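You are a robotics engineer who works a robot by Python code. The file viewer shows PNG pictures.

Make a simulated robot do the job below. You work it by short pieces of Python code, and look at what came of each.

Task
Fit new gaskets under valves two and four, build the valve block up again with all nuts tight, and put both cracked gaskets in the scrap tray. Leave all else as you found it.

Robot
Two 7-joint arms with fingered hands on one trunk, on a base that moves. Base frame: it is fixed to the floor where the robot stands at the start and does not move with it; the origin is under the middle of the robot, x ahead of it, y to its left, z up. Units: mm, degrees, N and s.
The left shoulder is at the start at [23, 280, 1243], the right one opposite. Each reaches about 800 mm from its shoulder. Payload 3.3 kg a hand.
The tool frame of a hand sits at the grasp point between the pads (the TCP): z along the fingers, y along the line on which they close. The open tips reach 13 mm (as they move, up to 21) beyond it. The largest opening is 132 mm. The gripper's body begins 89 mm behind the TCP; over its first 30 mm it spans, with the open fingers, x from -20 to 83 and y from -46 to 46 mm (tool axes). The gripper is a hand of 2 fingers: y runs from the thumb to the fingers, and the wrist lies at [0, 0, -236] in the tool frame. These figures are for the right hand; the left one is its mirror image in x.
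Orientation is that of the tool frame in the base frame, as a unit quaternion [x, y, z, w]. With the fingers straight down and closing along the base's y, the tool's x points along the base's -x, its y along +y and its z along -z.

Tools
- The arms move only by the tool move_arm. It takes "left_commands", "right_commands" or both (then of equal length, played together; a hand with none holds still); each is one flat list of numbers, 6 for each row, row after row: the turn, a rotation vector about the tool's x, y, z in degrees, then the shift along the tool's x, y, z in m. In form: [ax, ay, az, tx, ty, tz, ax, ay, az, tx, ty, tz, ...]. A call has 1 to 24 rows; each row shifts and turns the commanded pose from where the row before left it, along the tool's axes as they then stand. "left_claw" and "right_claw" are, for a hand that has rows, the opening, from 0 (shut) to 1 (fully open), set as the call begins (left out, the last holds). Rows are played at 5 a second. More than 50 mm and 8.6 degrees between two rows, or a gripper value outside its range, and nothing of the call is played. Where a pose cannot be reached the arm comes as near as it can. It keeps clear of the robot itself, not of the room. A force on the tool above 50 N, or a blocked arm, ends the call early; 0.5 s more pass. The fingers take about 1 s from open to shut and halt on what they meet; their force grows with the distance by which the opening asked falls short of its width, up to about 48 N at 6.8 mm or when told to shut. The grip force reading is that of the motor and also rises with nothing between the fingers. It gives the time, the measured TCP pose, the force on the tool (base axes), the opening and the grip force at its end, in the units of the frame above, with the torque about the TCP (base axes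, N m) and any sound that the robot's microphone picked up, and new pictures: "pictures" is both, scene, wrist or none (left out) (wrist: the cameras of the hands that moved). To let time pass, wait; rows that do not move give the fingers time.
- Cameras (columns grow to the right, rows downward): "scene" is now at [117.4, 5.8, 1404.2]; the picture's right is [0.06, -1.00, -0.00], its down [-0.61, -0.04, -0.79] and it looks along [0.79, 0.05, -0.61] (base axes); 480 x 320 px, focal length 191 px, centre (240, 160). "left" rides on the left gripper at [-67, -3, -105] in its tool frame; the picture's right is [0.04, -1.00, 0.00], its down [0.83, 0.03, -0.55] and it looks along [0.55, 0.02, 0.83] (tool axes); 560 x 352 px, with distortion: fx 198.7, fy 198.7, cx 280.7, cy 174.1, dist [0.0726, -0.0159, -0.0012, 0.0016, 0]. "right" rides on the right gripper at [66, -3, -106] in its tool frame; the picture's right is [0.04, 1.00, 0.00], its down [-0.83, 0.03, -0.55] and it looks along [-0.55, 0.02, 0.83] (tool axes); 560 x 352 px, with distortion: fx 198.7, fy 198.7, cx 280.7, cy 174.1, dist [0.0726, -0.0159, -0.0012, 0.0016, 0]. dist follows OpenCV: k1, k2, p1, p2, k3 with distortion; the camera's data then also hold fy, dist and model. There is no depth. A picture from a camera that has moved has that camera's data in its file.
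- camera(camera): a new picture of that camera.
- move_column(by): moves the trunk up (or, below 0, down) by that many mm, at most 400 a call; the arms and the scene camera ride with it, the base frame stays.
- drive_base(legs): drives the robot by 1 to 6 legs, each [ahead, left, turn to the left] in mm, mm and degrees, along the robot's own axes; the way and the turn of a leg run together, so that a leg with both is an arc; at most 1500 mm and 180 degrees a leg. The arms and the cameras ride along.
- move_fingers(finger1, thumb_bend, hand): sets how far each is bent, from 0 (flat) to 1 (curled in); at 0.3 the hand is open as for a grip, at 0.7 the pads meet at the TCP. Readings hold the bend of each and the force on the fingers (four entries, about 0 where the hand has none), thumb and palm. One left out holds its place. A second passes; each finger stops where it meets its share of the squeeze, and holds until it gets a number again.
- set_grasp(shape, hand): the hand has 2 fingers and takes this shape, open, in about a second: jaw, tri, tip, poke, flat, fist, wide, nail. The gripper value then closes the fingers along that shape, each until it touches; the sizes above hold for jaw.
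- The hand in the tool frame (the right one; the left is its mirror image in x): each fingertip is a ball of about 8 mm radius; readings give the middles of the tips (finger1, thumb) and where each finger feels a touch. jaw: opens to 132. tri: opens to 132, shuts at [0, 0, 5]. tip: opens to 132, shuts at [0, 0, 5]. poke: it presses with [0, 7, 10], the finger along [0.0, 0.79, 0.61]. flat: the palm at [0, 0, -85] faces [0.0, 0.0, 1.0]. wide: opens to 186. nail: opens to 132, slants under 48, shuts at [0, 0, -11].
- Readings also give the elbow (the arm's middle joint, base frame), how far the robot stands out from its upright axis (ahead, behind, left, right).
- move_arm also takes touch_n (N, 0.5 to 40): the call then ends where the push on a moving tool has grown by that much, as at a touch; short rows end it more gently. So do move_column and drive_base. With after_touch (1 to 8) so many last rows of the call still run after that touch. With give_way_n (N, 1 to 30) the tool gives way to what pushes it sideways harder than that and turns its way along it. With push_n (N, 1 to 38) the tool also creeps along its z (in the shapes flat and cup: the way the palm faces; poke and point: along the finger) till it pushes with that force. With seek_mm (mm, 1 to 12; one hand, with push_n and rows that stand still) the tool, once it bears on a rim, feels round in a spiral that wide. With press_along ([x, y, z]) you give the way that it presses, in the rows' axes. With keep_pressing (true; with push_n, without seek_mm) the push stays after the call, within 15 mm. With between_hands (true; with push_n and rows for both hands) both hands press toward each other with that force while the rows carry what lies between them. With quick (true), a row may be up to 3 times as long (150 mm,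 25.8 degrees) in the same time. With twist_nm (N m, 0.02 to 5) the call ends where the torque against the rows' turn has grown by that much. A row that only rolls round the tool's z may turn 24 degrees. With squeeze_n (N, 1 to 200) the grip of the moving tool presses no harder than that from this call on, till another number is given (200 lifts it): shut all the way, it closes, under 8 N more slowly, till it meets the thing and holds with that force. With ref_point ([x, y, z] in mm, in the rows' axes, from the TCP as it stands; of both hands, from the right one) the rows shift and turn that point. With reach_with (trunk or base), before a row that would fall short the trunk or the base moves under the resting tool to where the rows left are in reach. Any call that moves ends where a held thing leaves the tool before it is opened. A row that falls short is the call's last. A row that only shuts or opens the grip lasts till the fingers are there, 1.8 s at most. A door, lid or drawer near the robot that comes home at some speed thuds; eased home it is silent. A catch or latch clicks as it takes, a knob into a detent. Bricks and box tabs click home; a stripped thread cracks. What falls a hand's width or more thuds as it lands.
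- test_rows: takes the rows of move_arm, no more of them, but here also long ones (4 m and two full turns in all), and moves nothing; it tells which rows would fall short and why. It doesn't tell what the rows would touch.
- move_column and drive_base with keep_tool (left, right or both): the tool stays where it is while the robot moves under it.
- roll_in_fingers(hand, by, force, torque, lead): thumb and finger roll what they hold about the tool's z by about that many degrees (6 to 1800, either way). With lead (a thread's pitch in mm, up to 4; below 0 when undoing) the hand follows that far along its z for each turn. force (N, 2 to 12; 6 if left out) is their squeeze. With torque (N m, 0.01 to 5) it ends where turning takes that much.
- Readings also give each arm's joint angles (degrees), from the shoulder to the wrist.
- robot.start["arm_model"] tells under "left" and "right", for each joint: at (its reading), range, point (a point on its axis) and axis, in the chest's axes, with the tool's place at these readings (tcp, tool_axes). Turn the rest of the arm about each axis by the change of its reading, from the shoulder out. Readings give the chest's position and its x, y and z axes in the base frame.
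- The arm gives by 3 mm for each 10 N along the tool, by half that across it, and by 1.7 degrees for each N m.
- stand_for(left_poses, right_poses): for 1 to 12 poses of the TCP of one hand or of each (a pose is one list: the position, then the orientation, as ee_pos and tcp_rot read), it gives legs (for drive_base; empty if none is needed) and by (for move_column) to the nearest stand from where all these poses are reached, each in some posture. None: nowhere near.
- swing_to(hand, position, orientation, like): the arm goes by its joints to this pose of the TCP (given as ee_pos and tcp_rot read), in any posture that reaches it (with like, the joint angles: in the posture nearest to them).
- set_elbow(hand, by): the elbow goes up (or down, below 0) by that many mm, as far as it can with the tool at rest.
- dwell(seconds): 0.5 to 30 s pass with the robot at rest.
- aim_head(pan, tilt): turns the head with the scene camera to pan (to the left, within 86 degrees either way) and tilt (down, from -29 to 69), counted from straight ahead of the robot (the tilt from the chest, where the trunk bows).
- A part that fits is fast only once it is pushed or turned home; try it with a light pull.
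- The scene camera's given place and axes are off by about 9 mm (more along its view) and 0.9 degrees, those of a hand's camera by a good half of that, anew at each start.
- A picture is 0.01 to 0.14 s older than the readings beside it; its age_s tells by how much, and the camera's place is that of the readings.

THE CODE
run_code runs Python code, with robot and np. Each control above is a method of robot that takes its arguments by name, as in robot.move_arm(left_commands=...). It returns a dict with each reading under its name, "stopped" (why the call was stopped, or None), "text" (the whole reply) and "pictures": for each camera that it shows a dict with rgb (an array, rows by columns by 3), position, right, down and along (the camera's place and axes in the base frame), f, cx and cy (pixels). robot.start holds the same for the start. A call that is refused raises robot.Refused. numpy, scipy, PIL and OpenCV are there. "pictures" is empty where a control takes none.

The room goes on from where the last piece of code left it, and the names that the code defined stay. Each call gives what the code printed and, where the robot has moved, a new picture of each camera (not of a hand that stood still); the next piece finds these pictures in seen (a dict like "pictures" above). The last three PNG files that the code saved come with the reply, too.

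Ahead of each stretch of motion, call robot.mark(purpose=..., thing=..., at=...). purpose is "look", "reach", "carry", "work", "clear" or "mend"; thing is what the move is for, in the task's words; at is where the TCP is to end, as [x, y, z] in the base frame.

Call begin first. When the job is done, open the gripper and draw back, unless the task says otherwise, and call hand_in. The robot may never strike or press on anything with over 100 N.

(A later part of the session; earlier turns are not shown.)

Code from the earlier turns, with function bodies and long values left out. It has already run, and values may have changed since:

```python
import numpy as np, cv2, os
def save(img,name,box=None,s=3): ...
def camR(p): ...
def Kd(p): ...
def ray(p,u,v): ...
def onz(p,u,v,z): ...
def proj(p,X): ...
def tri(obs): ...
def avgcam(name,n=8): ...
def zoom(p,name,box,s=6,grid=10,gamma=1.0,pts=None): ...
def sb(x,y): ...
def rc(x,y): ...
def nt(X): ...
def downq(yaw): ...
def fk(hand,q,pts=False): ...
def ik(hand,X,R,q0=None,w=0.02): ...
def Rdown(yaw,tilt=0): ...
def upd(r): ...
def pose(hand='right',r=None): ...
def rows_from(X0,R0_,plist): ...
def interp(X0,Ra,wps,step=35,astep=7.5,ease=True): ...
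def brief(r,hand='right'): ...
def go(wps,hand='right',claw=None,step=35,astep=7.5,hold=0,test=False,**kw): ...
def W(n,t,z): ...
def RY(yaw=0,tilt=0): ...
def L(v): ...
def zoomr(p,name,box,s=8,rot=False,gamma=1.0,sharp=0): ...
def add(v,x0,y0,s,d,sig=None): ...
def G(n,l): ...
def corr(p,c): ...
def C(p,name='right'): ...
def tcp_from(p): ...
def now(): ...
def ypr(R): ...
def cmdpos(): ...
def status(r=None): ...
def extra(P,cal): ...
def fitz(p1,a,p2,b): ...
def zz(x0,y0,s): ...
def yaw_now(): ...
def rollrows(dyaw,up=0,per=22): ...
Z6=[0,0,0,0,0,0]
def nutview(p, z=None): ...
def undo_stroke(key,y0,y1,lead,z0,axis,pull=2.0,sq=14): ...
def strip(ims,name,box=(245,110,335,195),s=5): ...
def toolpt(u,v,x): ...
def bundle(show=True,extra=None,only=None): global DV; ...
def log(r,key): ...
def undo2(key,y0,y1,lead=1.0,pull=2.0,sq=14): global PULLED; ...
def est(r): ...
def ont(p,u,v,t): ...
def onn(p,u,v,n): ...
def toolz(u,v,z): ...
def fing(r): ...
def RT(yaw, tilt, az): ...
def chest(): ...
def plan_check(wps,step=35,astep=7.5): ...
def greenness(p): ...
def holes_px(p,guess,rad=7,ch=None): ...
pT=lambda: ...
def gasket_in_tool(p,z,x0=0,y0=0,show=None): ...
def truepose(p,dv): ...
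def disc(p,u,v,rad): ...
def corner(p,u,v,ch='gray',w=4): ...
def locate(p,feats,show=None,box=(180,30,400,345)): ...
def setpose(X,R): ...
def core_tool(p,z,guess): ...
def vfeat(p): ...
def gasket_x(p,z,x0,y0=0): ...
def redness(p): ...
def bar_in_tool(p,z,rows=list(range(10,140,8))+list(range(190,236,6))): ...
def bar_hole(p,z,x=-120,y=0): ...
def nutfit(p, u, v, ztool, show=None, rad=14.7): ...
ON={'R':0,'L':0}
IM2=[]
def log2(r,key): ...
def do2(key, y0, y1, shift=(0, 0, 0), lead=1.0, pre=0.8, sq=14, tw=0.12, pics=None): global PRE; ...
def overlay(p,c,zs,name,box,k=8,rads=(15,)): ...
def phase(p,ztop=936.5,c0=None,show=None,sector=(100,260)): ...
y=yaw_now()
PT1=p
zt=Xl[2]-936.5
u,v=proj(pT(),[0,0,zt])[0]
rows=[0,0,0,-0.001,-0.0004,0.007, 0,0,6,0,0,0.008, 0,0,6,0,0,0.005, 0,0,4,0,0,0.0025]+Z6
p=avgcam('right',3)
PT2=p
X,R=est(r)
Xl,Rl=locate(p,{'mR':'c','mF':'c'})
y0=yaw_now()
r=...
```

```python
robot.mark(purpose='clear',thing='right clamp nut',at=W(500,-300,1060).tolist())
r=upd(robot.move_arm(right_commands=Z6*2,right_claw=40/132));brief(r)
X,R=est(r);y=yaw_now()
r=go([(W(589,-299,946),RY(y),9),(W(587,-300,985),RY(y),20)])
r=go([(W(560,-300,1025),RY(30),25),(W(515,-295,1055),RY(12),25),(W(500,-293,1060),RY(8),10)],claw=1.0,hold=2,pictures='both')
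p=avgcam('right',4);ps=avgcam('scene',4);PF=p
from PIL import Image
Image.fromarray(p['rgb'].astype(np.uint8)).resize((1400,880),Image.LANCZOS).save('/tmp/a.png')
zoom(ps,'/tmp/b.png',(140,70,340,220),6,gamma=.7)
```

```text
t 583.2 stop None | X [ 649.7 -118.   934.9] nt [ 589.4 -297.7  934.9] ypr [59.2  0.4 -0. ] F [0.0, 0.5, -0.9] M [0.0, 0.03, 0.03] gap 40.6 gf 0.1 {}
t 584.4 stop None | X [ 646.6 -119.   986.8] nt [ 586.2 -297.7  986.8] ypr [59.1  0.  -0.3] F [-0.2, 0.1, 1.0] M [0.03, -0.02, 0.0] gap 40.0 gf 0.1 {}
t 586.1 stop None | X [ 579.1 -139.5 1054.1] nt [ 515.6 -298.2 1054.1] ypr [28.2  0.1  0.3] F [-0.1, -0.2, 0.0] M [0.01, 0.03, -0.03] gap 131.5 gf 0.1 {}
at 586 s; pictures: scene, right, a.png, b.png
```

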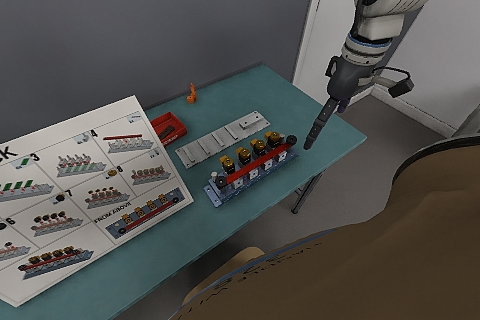

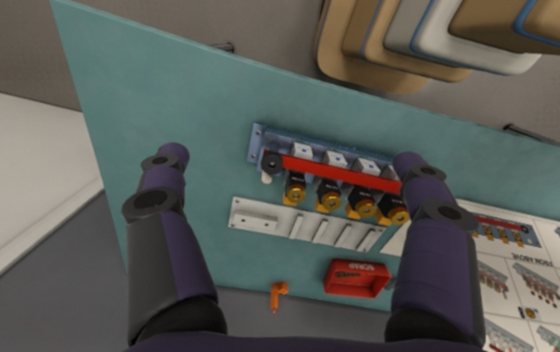

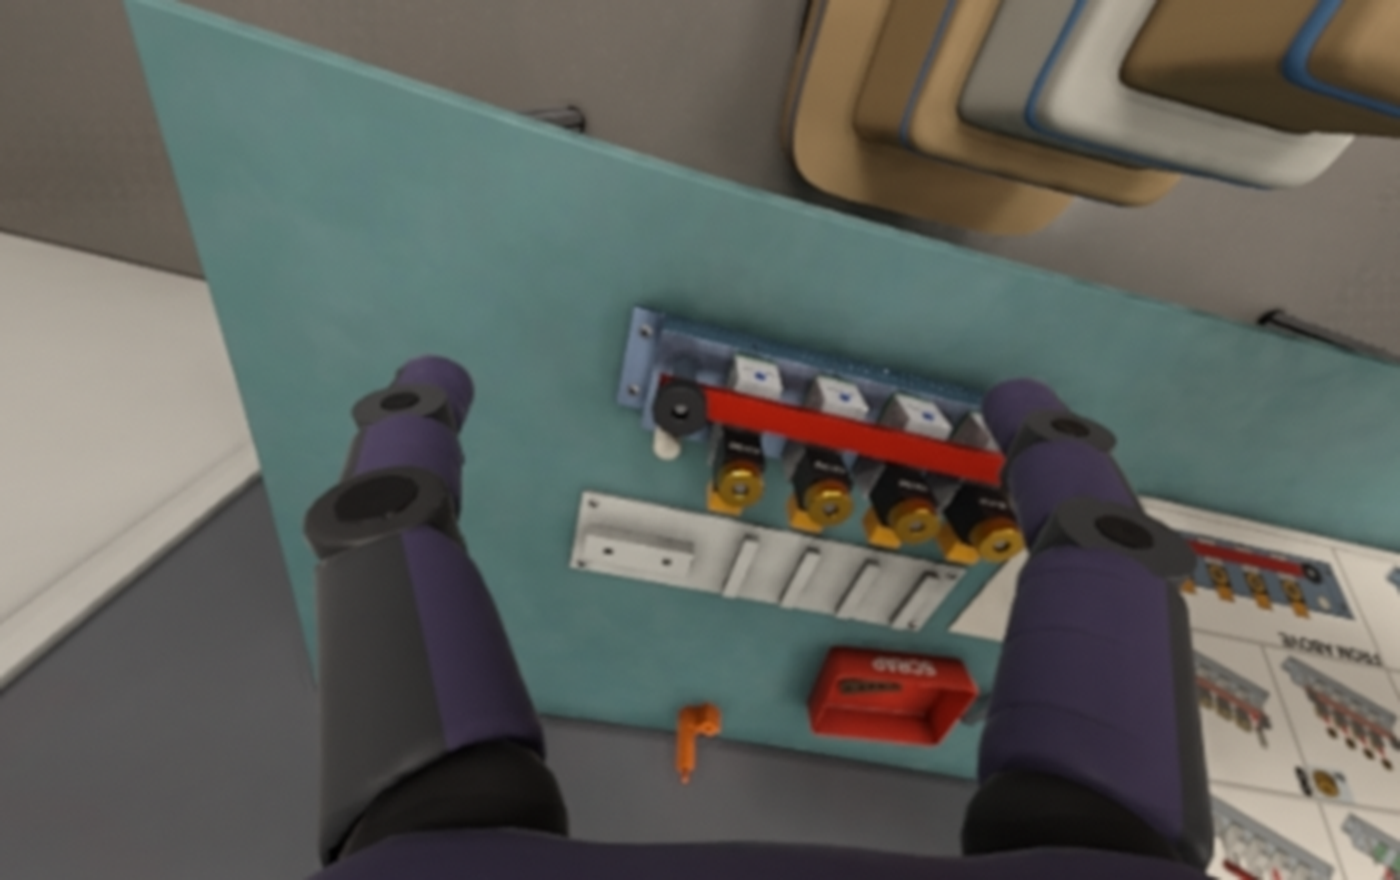

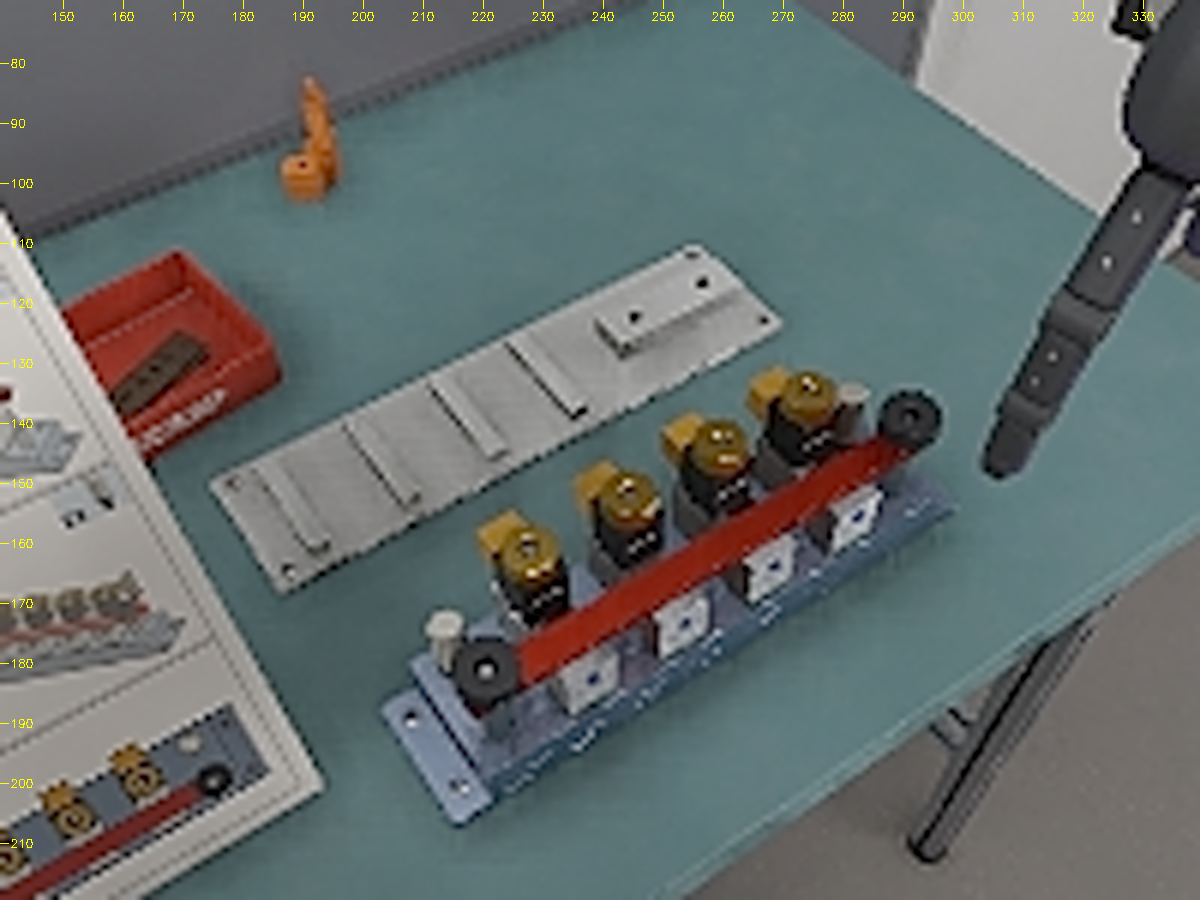

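```python
pl=[p for k,a,p in IM2 if k=='L'][-1]
zoom(pl,'/tmp/a.png',(0,160,140,290),7,gamma=.5)
zoom(PF,'/tmp/b.png',(240,115,420,305),6,gamma=.6)
zoom(PT2,'/tmp/c.png',(190,170,330,345),6,gamma=.6)
print(r['text'][:1800])
```

```text
t: 586.1
left_ee_pos: [431.0, 493.7, 1190.2]
left_tcp_rot: [-0.144, 0.99, 0.001, -0.001]
left_contact_force: [0.3, -0.3, 0.8]
left_moment: [0.0, 0.0, 0.02]
left_finger_gap: 132.0
left_finger_force: 0.1
left_shape: jaw
left_bend: [0.3, 0.3]
left_finger forces: [0.0, 0.0, 0.0, 0.0, 0.1, 0.0]
left_fingertips: [[0.1, 74.7, 4.9], [-0.3, -74.5, 4.6]]
left_joint angles: [161.7, 36.6, -119.6, 122.7, -76.7, 54.6, -102.5]
left_elbow: [238.3, 608.9, 1474.2]
right_ee_pos: [579.1, -139.5, 1054.1]
right_tcp_rot: [-0.244, 0.97, 0.002, -0.001]
right_contact_force: [-0.1, -0.2, 0.0]
right_moment: [0.01, 0.03, -0.03]
right_finger_gap: 131.5
right_finger_force: 0.1
right_shape: tip
right_bend: [0.3, 0.3]
right_finger forces: [0.0, 0.0, 0.1, 0.0, 0.1, 0.0]
right_fingertips: [[-0.2, 74.3, 4.8], [-0.1, -73.8, 5.0]]
right_joint angles: [166.3, 61.9, -146.4, 144.1, -75.6, 28.8, 58.1]
right_elbow: [476.7, -326.6, 1383.8]
right hand out of reach, approached as far as the arm can: row 6 (row 6: joint 3, 4 at its end (1 is at the shoulder); short by 7.0 mm and 2.0 degrees)
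right joints allow a turn about the tool's z of: [110.0, -230.0]
trunk travel left (down, up): [-524.0, 237.0]
robot x, y, heading: [250.8, 158.8, 16.9]
stands out: [362.0, 301.0, 504.0, 600.0]
chest position: [254.5, 159.2, 1241.4]
chest axes: [[0.9581, 0.286, -0.017], [-0.286, 0.9582, 0.0006], [0.0164, 0.0043, 0.9999]]
head pan, tilt: [-35.0, 55.0]
at 586 s; pictures: a.png, b.png, c.png
```

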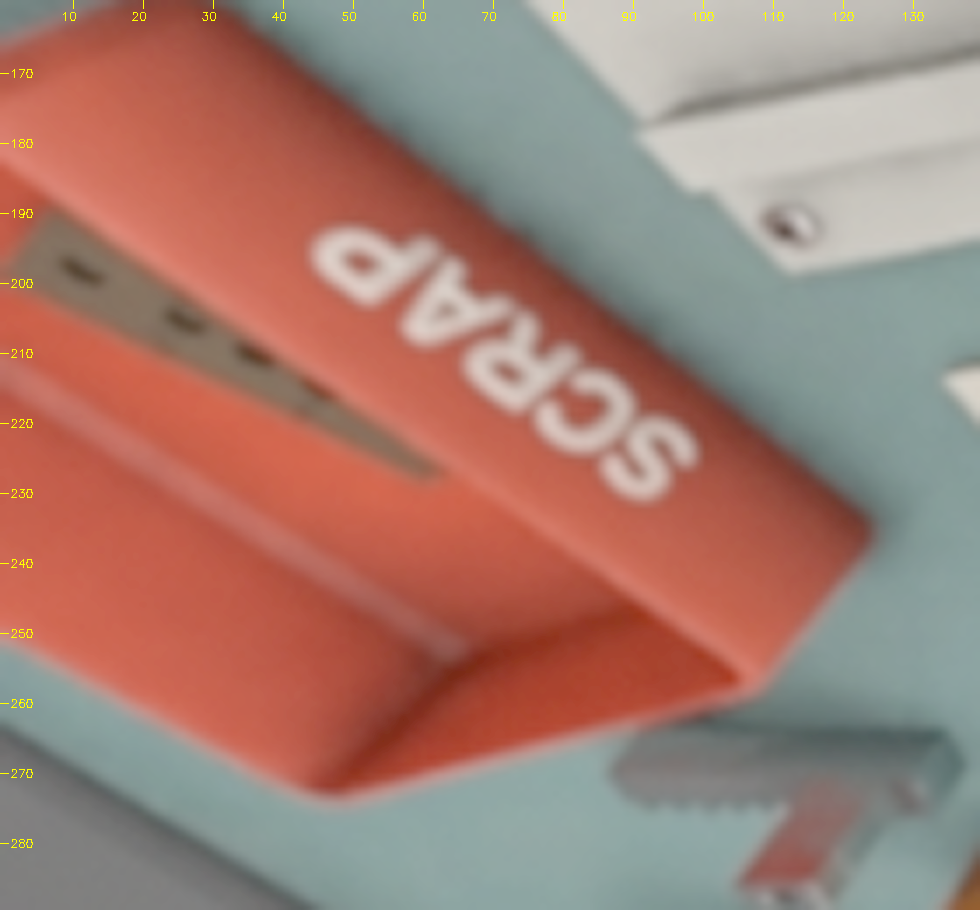

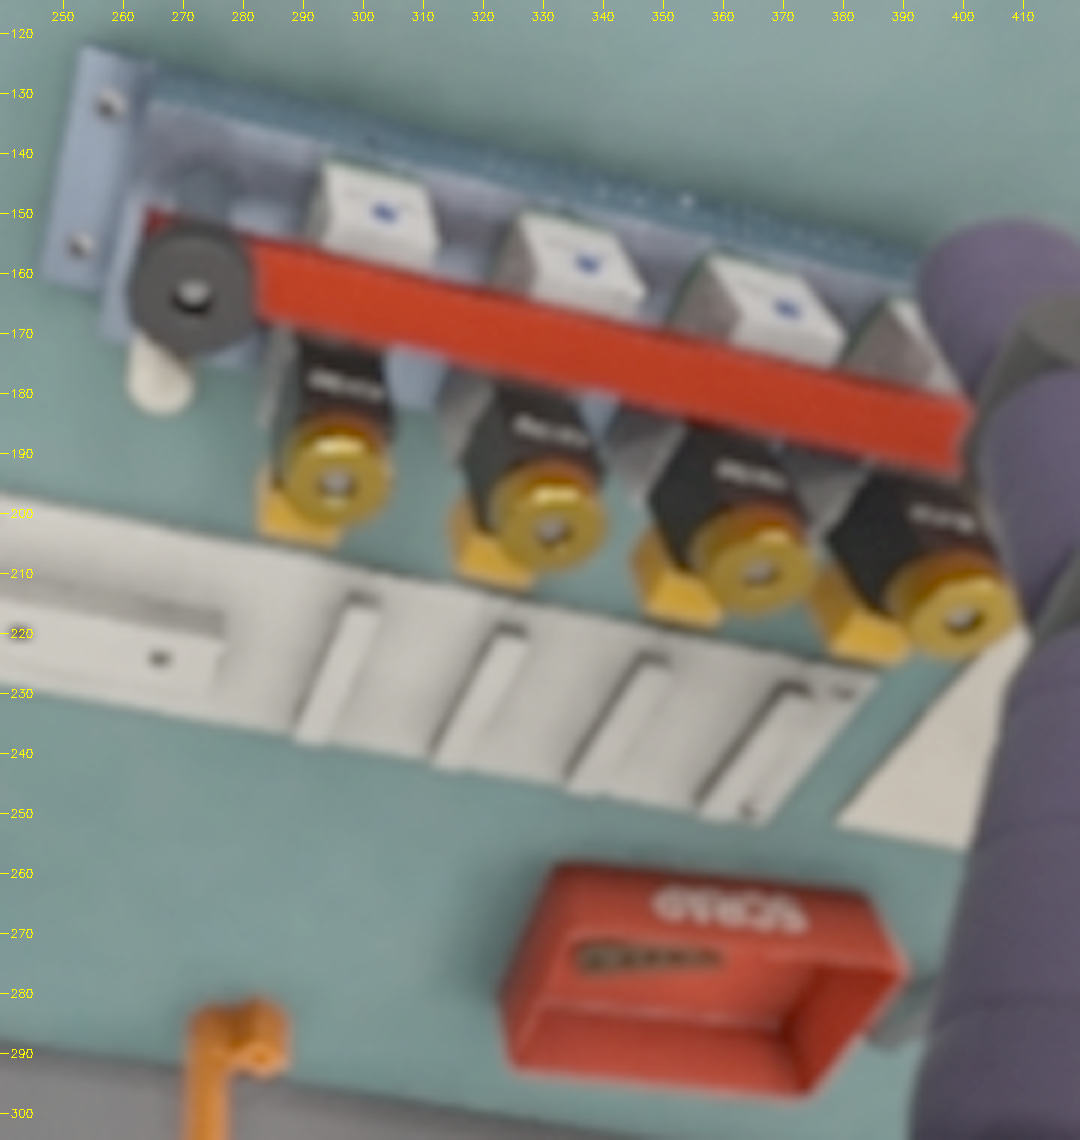

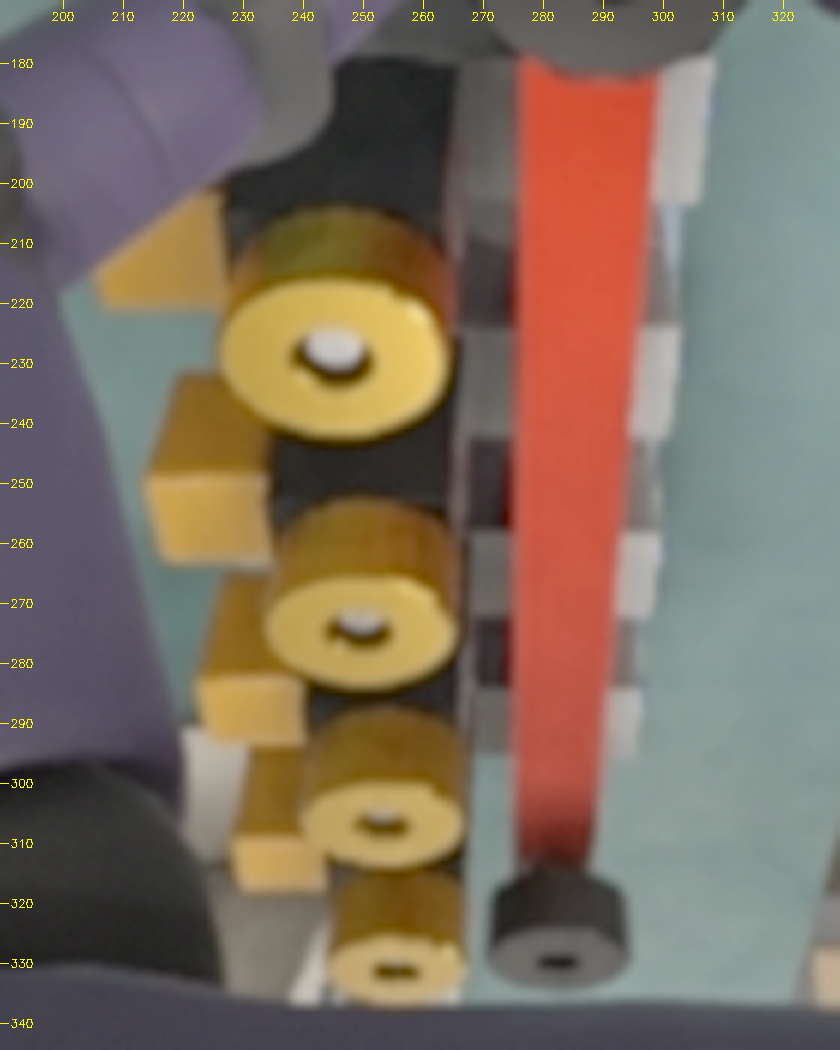

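```python
ps=avgcam('scene',8)
zoom(ps,'/tmp/a.png',(146,108,192,150),22,gamma=.6)
pw=avgcam('right',8)
zoom(pw,'/tmp/b.png',(322,255,392,300),15,gamma=.6)
cands=[]
def scan(name,o,d=0):
    if isinstance(o,dict):
        if 'rgb' in o and 'position' in o: cands.append((name,o))
        elif d<3:
            for k,v in o.items(): scan(name+'.'+str(k),v,d+1)
    elif isinstance(o,(list,tuple)) and d<3 and len(o)<200:
        for i,v in enumerate(o): scan(name+'[%d]'%i,v,d+1)
for k,v in list(globals().items()):
    if not k.startswith('_') and k not in('cands','robot'): scan(k,v)
T=nt(onz(ps,166,131,853));print(T)
for n,o in cands:
    c=nt(o['position']);d=np.hypot(*(c[:2]-T[:2]))
    if d<230: print(n,c.round(0),round(d))
```

```text
[933.5 -23.3 853. ]
T1 [798. -77. 943.] 146
T2 [ 778. -105. 1002.] 176
T3 [ 775. -103. 1002.] 177
N2 [ 790. -173. 1014.] 207
at 586 s; pictures: a.png, b.png
```

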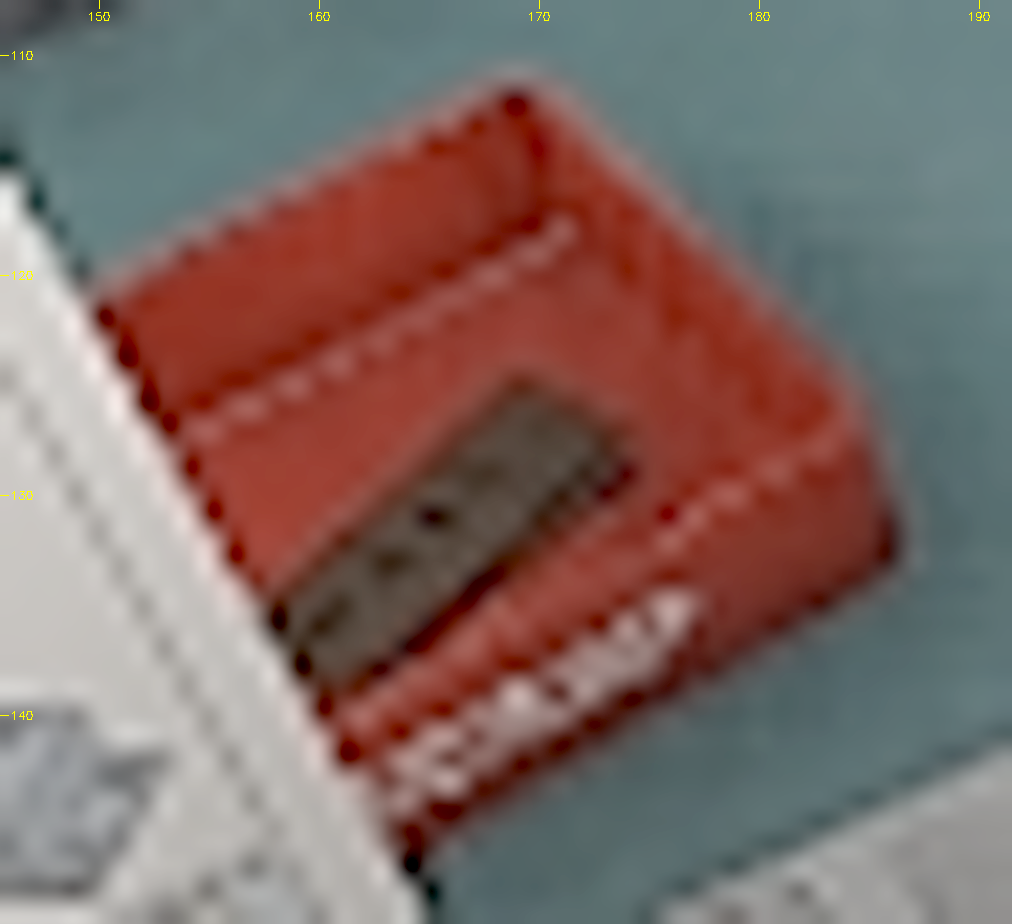

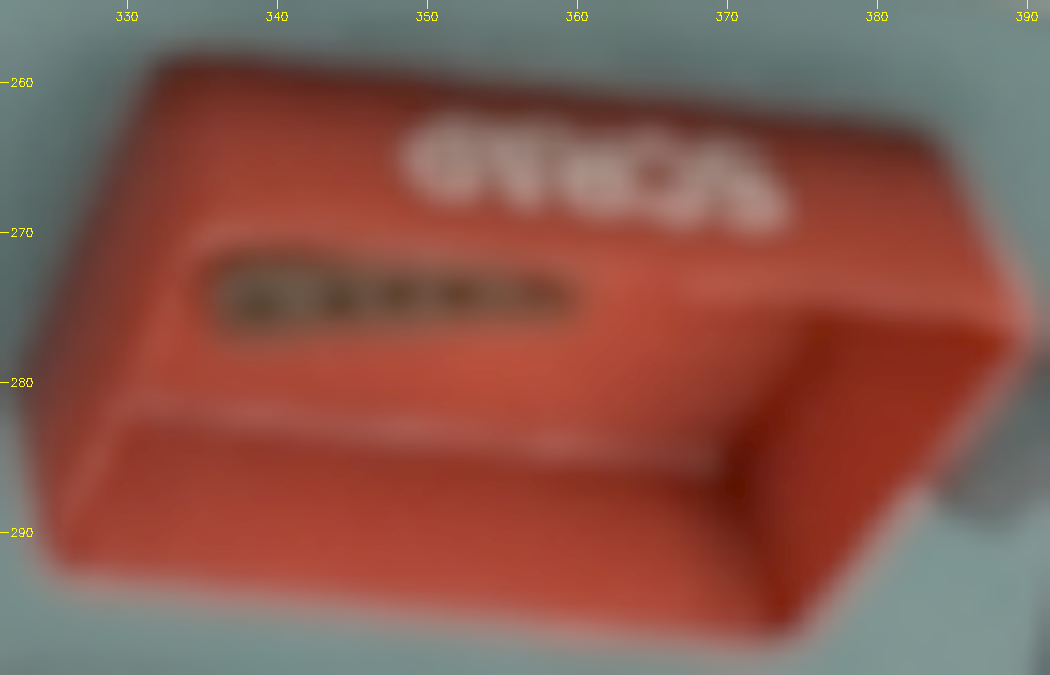

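```python
from PIL import Image
ims=[]
for n in ('T1','T2','T3','N2'):
    o=globals()[n];u,v=proj(C(o),W(933,-23,853))[0];print(n,u,v)
    a=(np.clip(o['rgb']/255.,0,1)**.6*255).astype(np.uint8)
    im=Image.fromarray(a).crop((int(u-70),int(v-45),int(u+70),int(v+45))).resize((700,450),Image.LANCZOS);ims.append(im)
M=Image.new('RGB',(1400,900))
for i,im in enumerate(ims): M.paste(im,((i%2)*700,(i//2)*450))
M.save('/tmp/a.png')
```

```text
T1 286.3503287661924 127.23125334699778
T2 297.48747878828044 107.52190029829718
T3 295.3766951335414 106.88097506597683
N2 104.04163861003246 229.11221986088663
at 586 s; pictures: a.png
```

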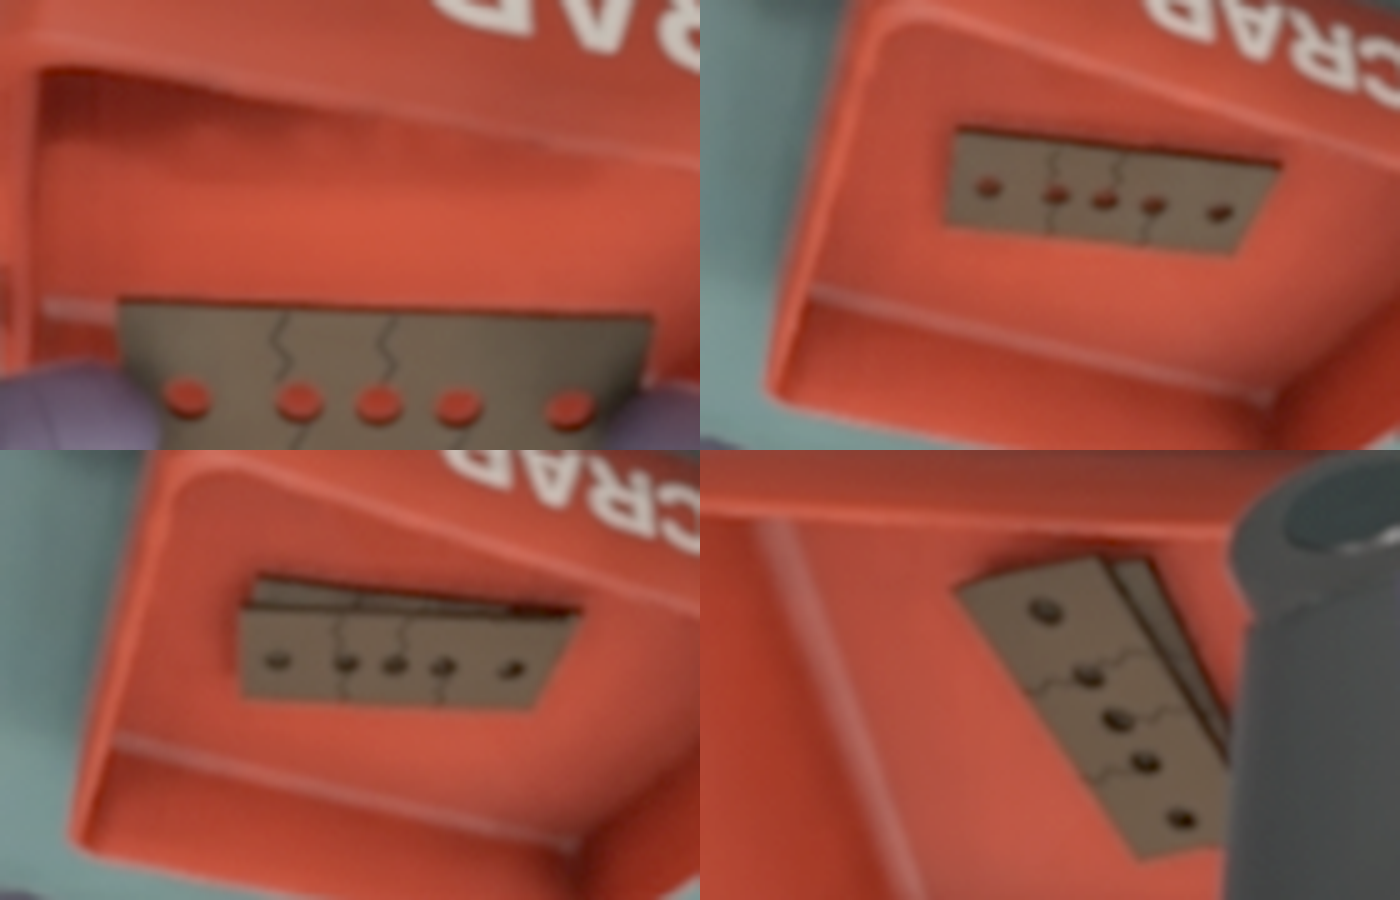

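Request:
hand_in()

```text
Handed in.
```

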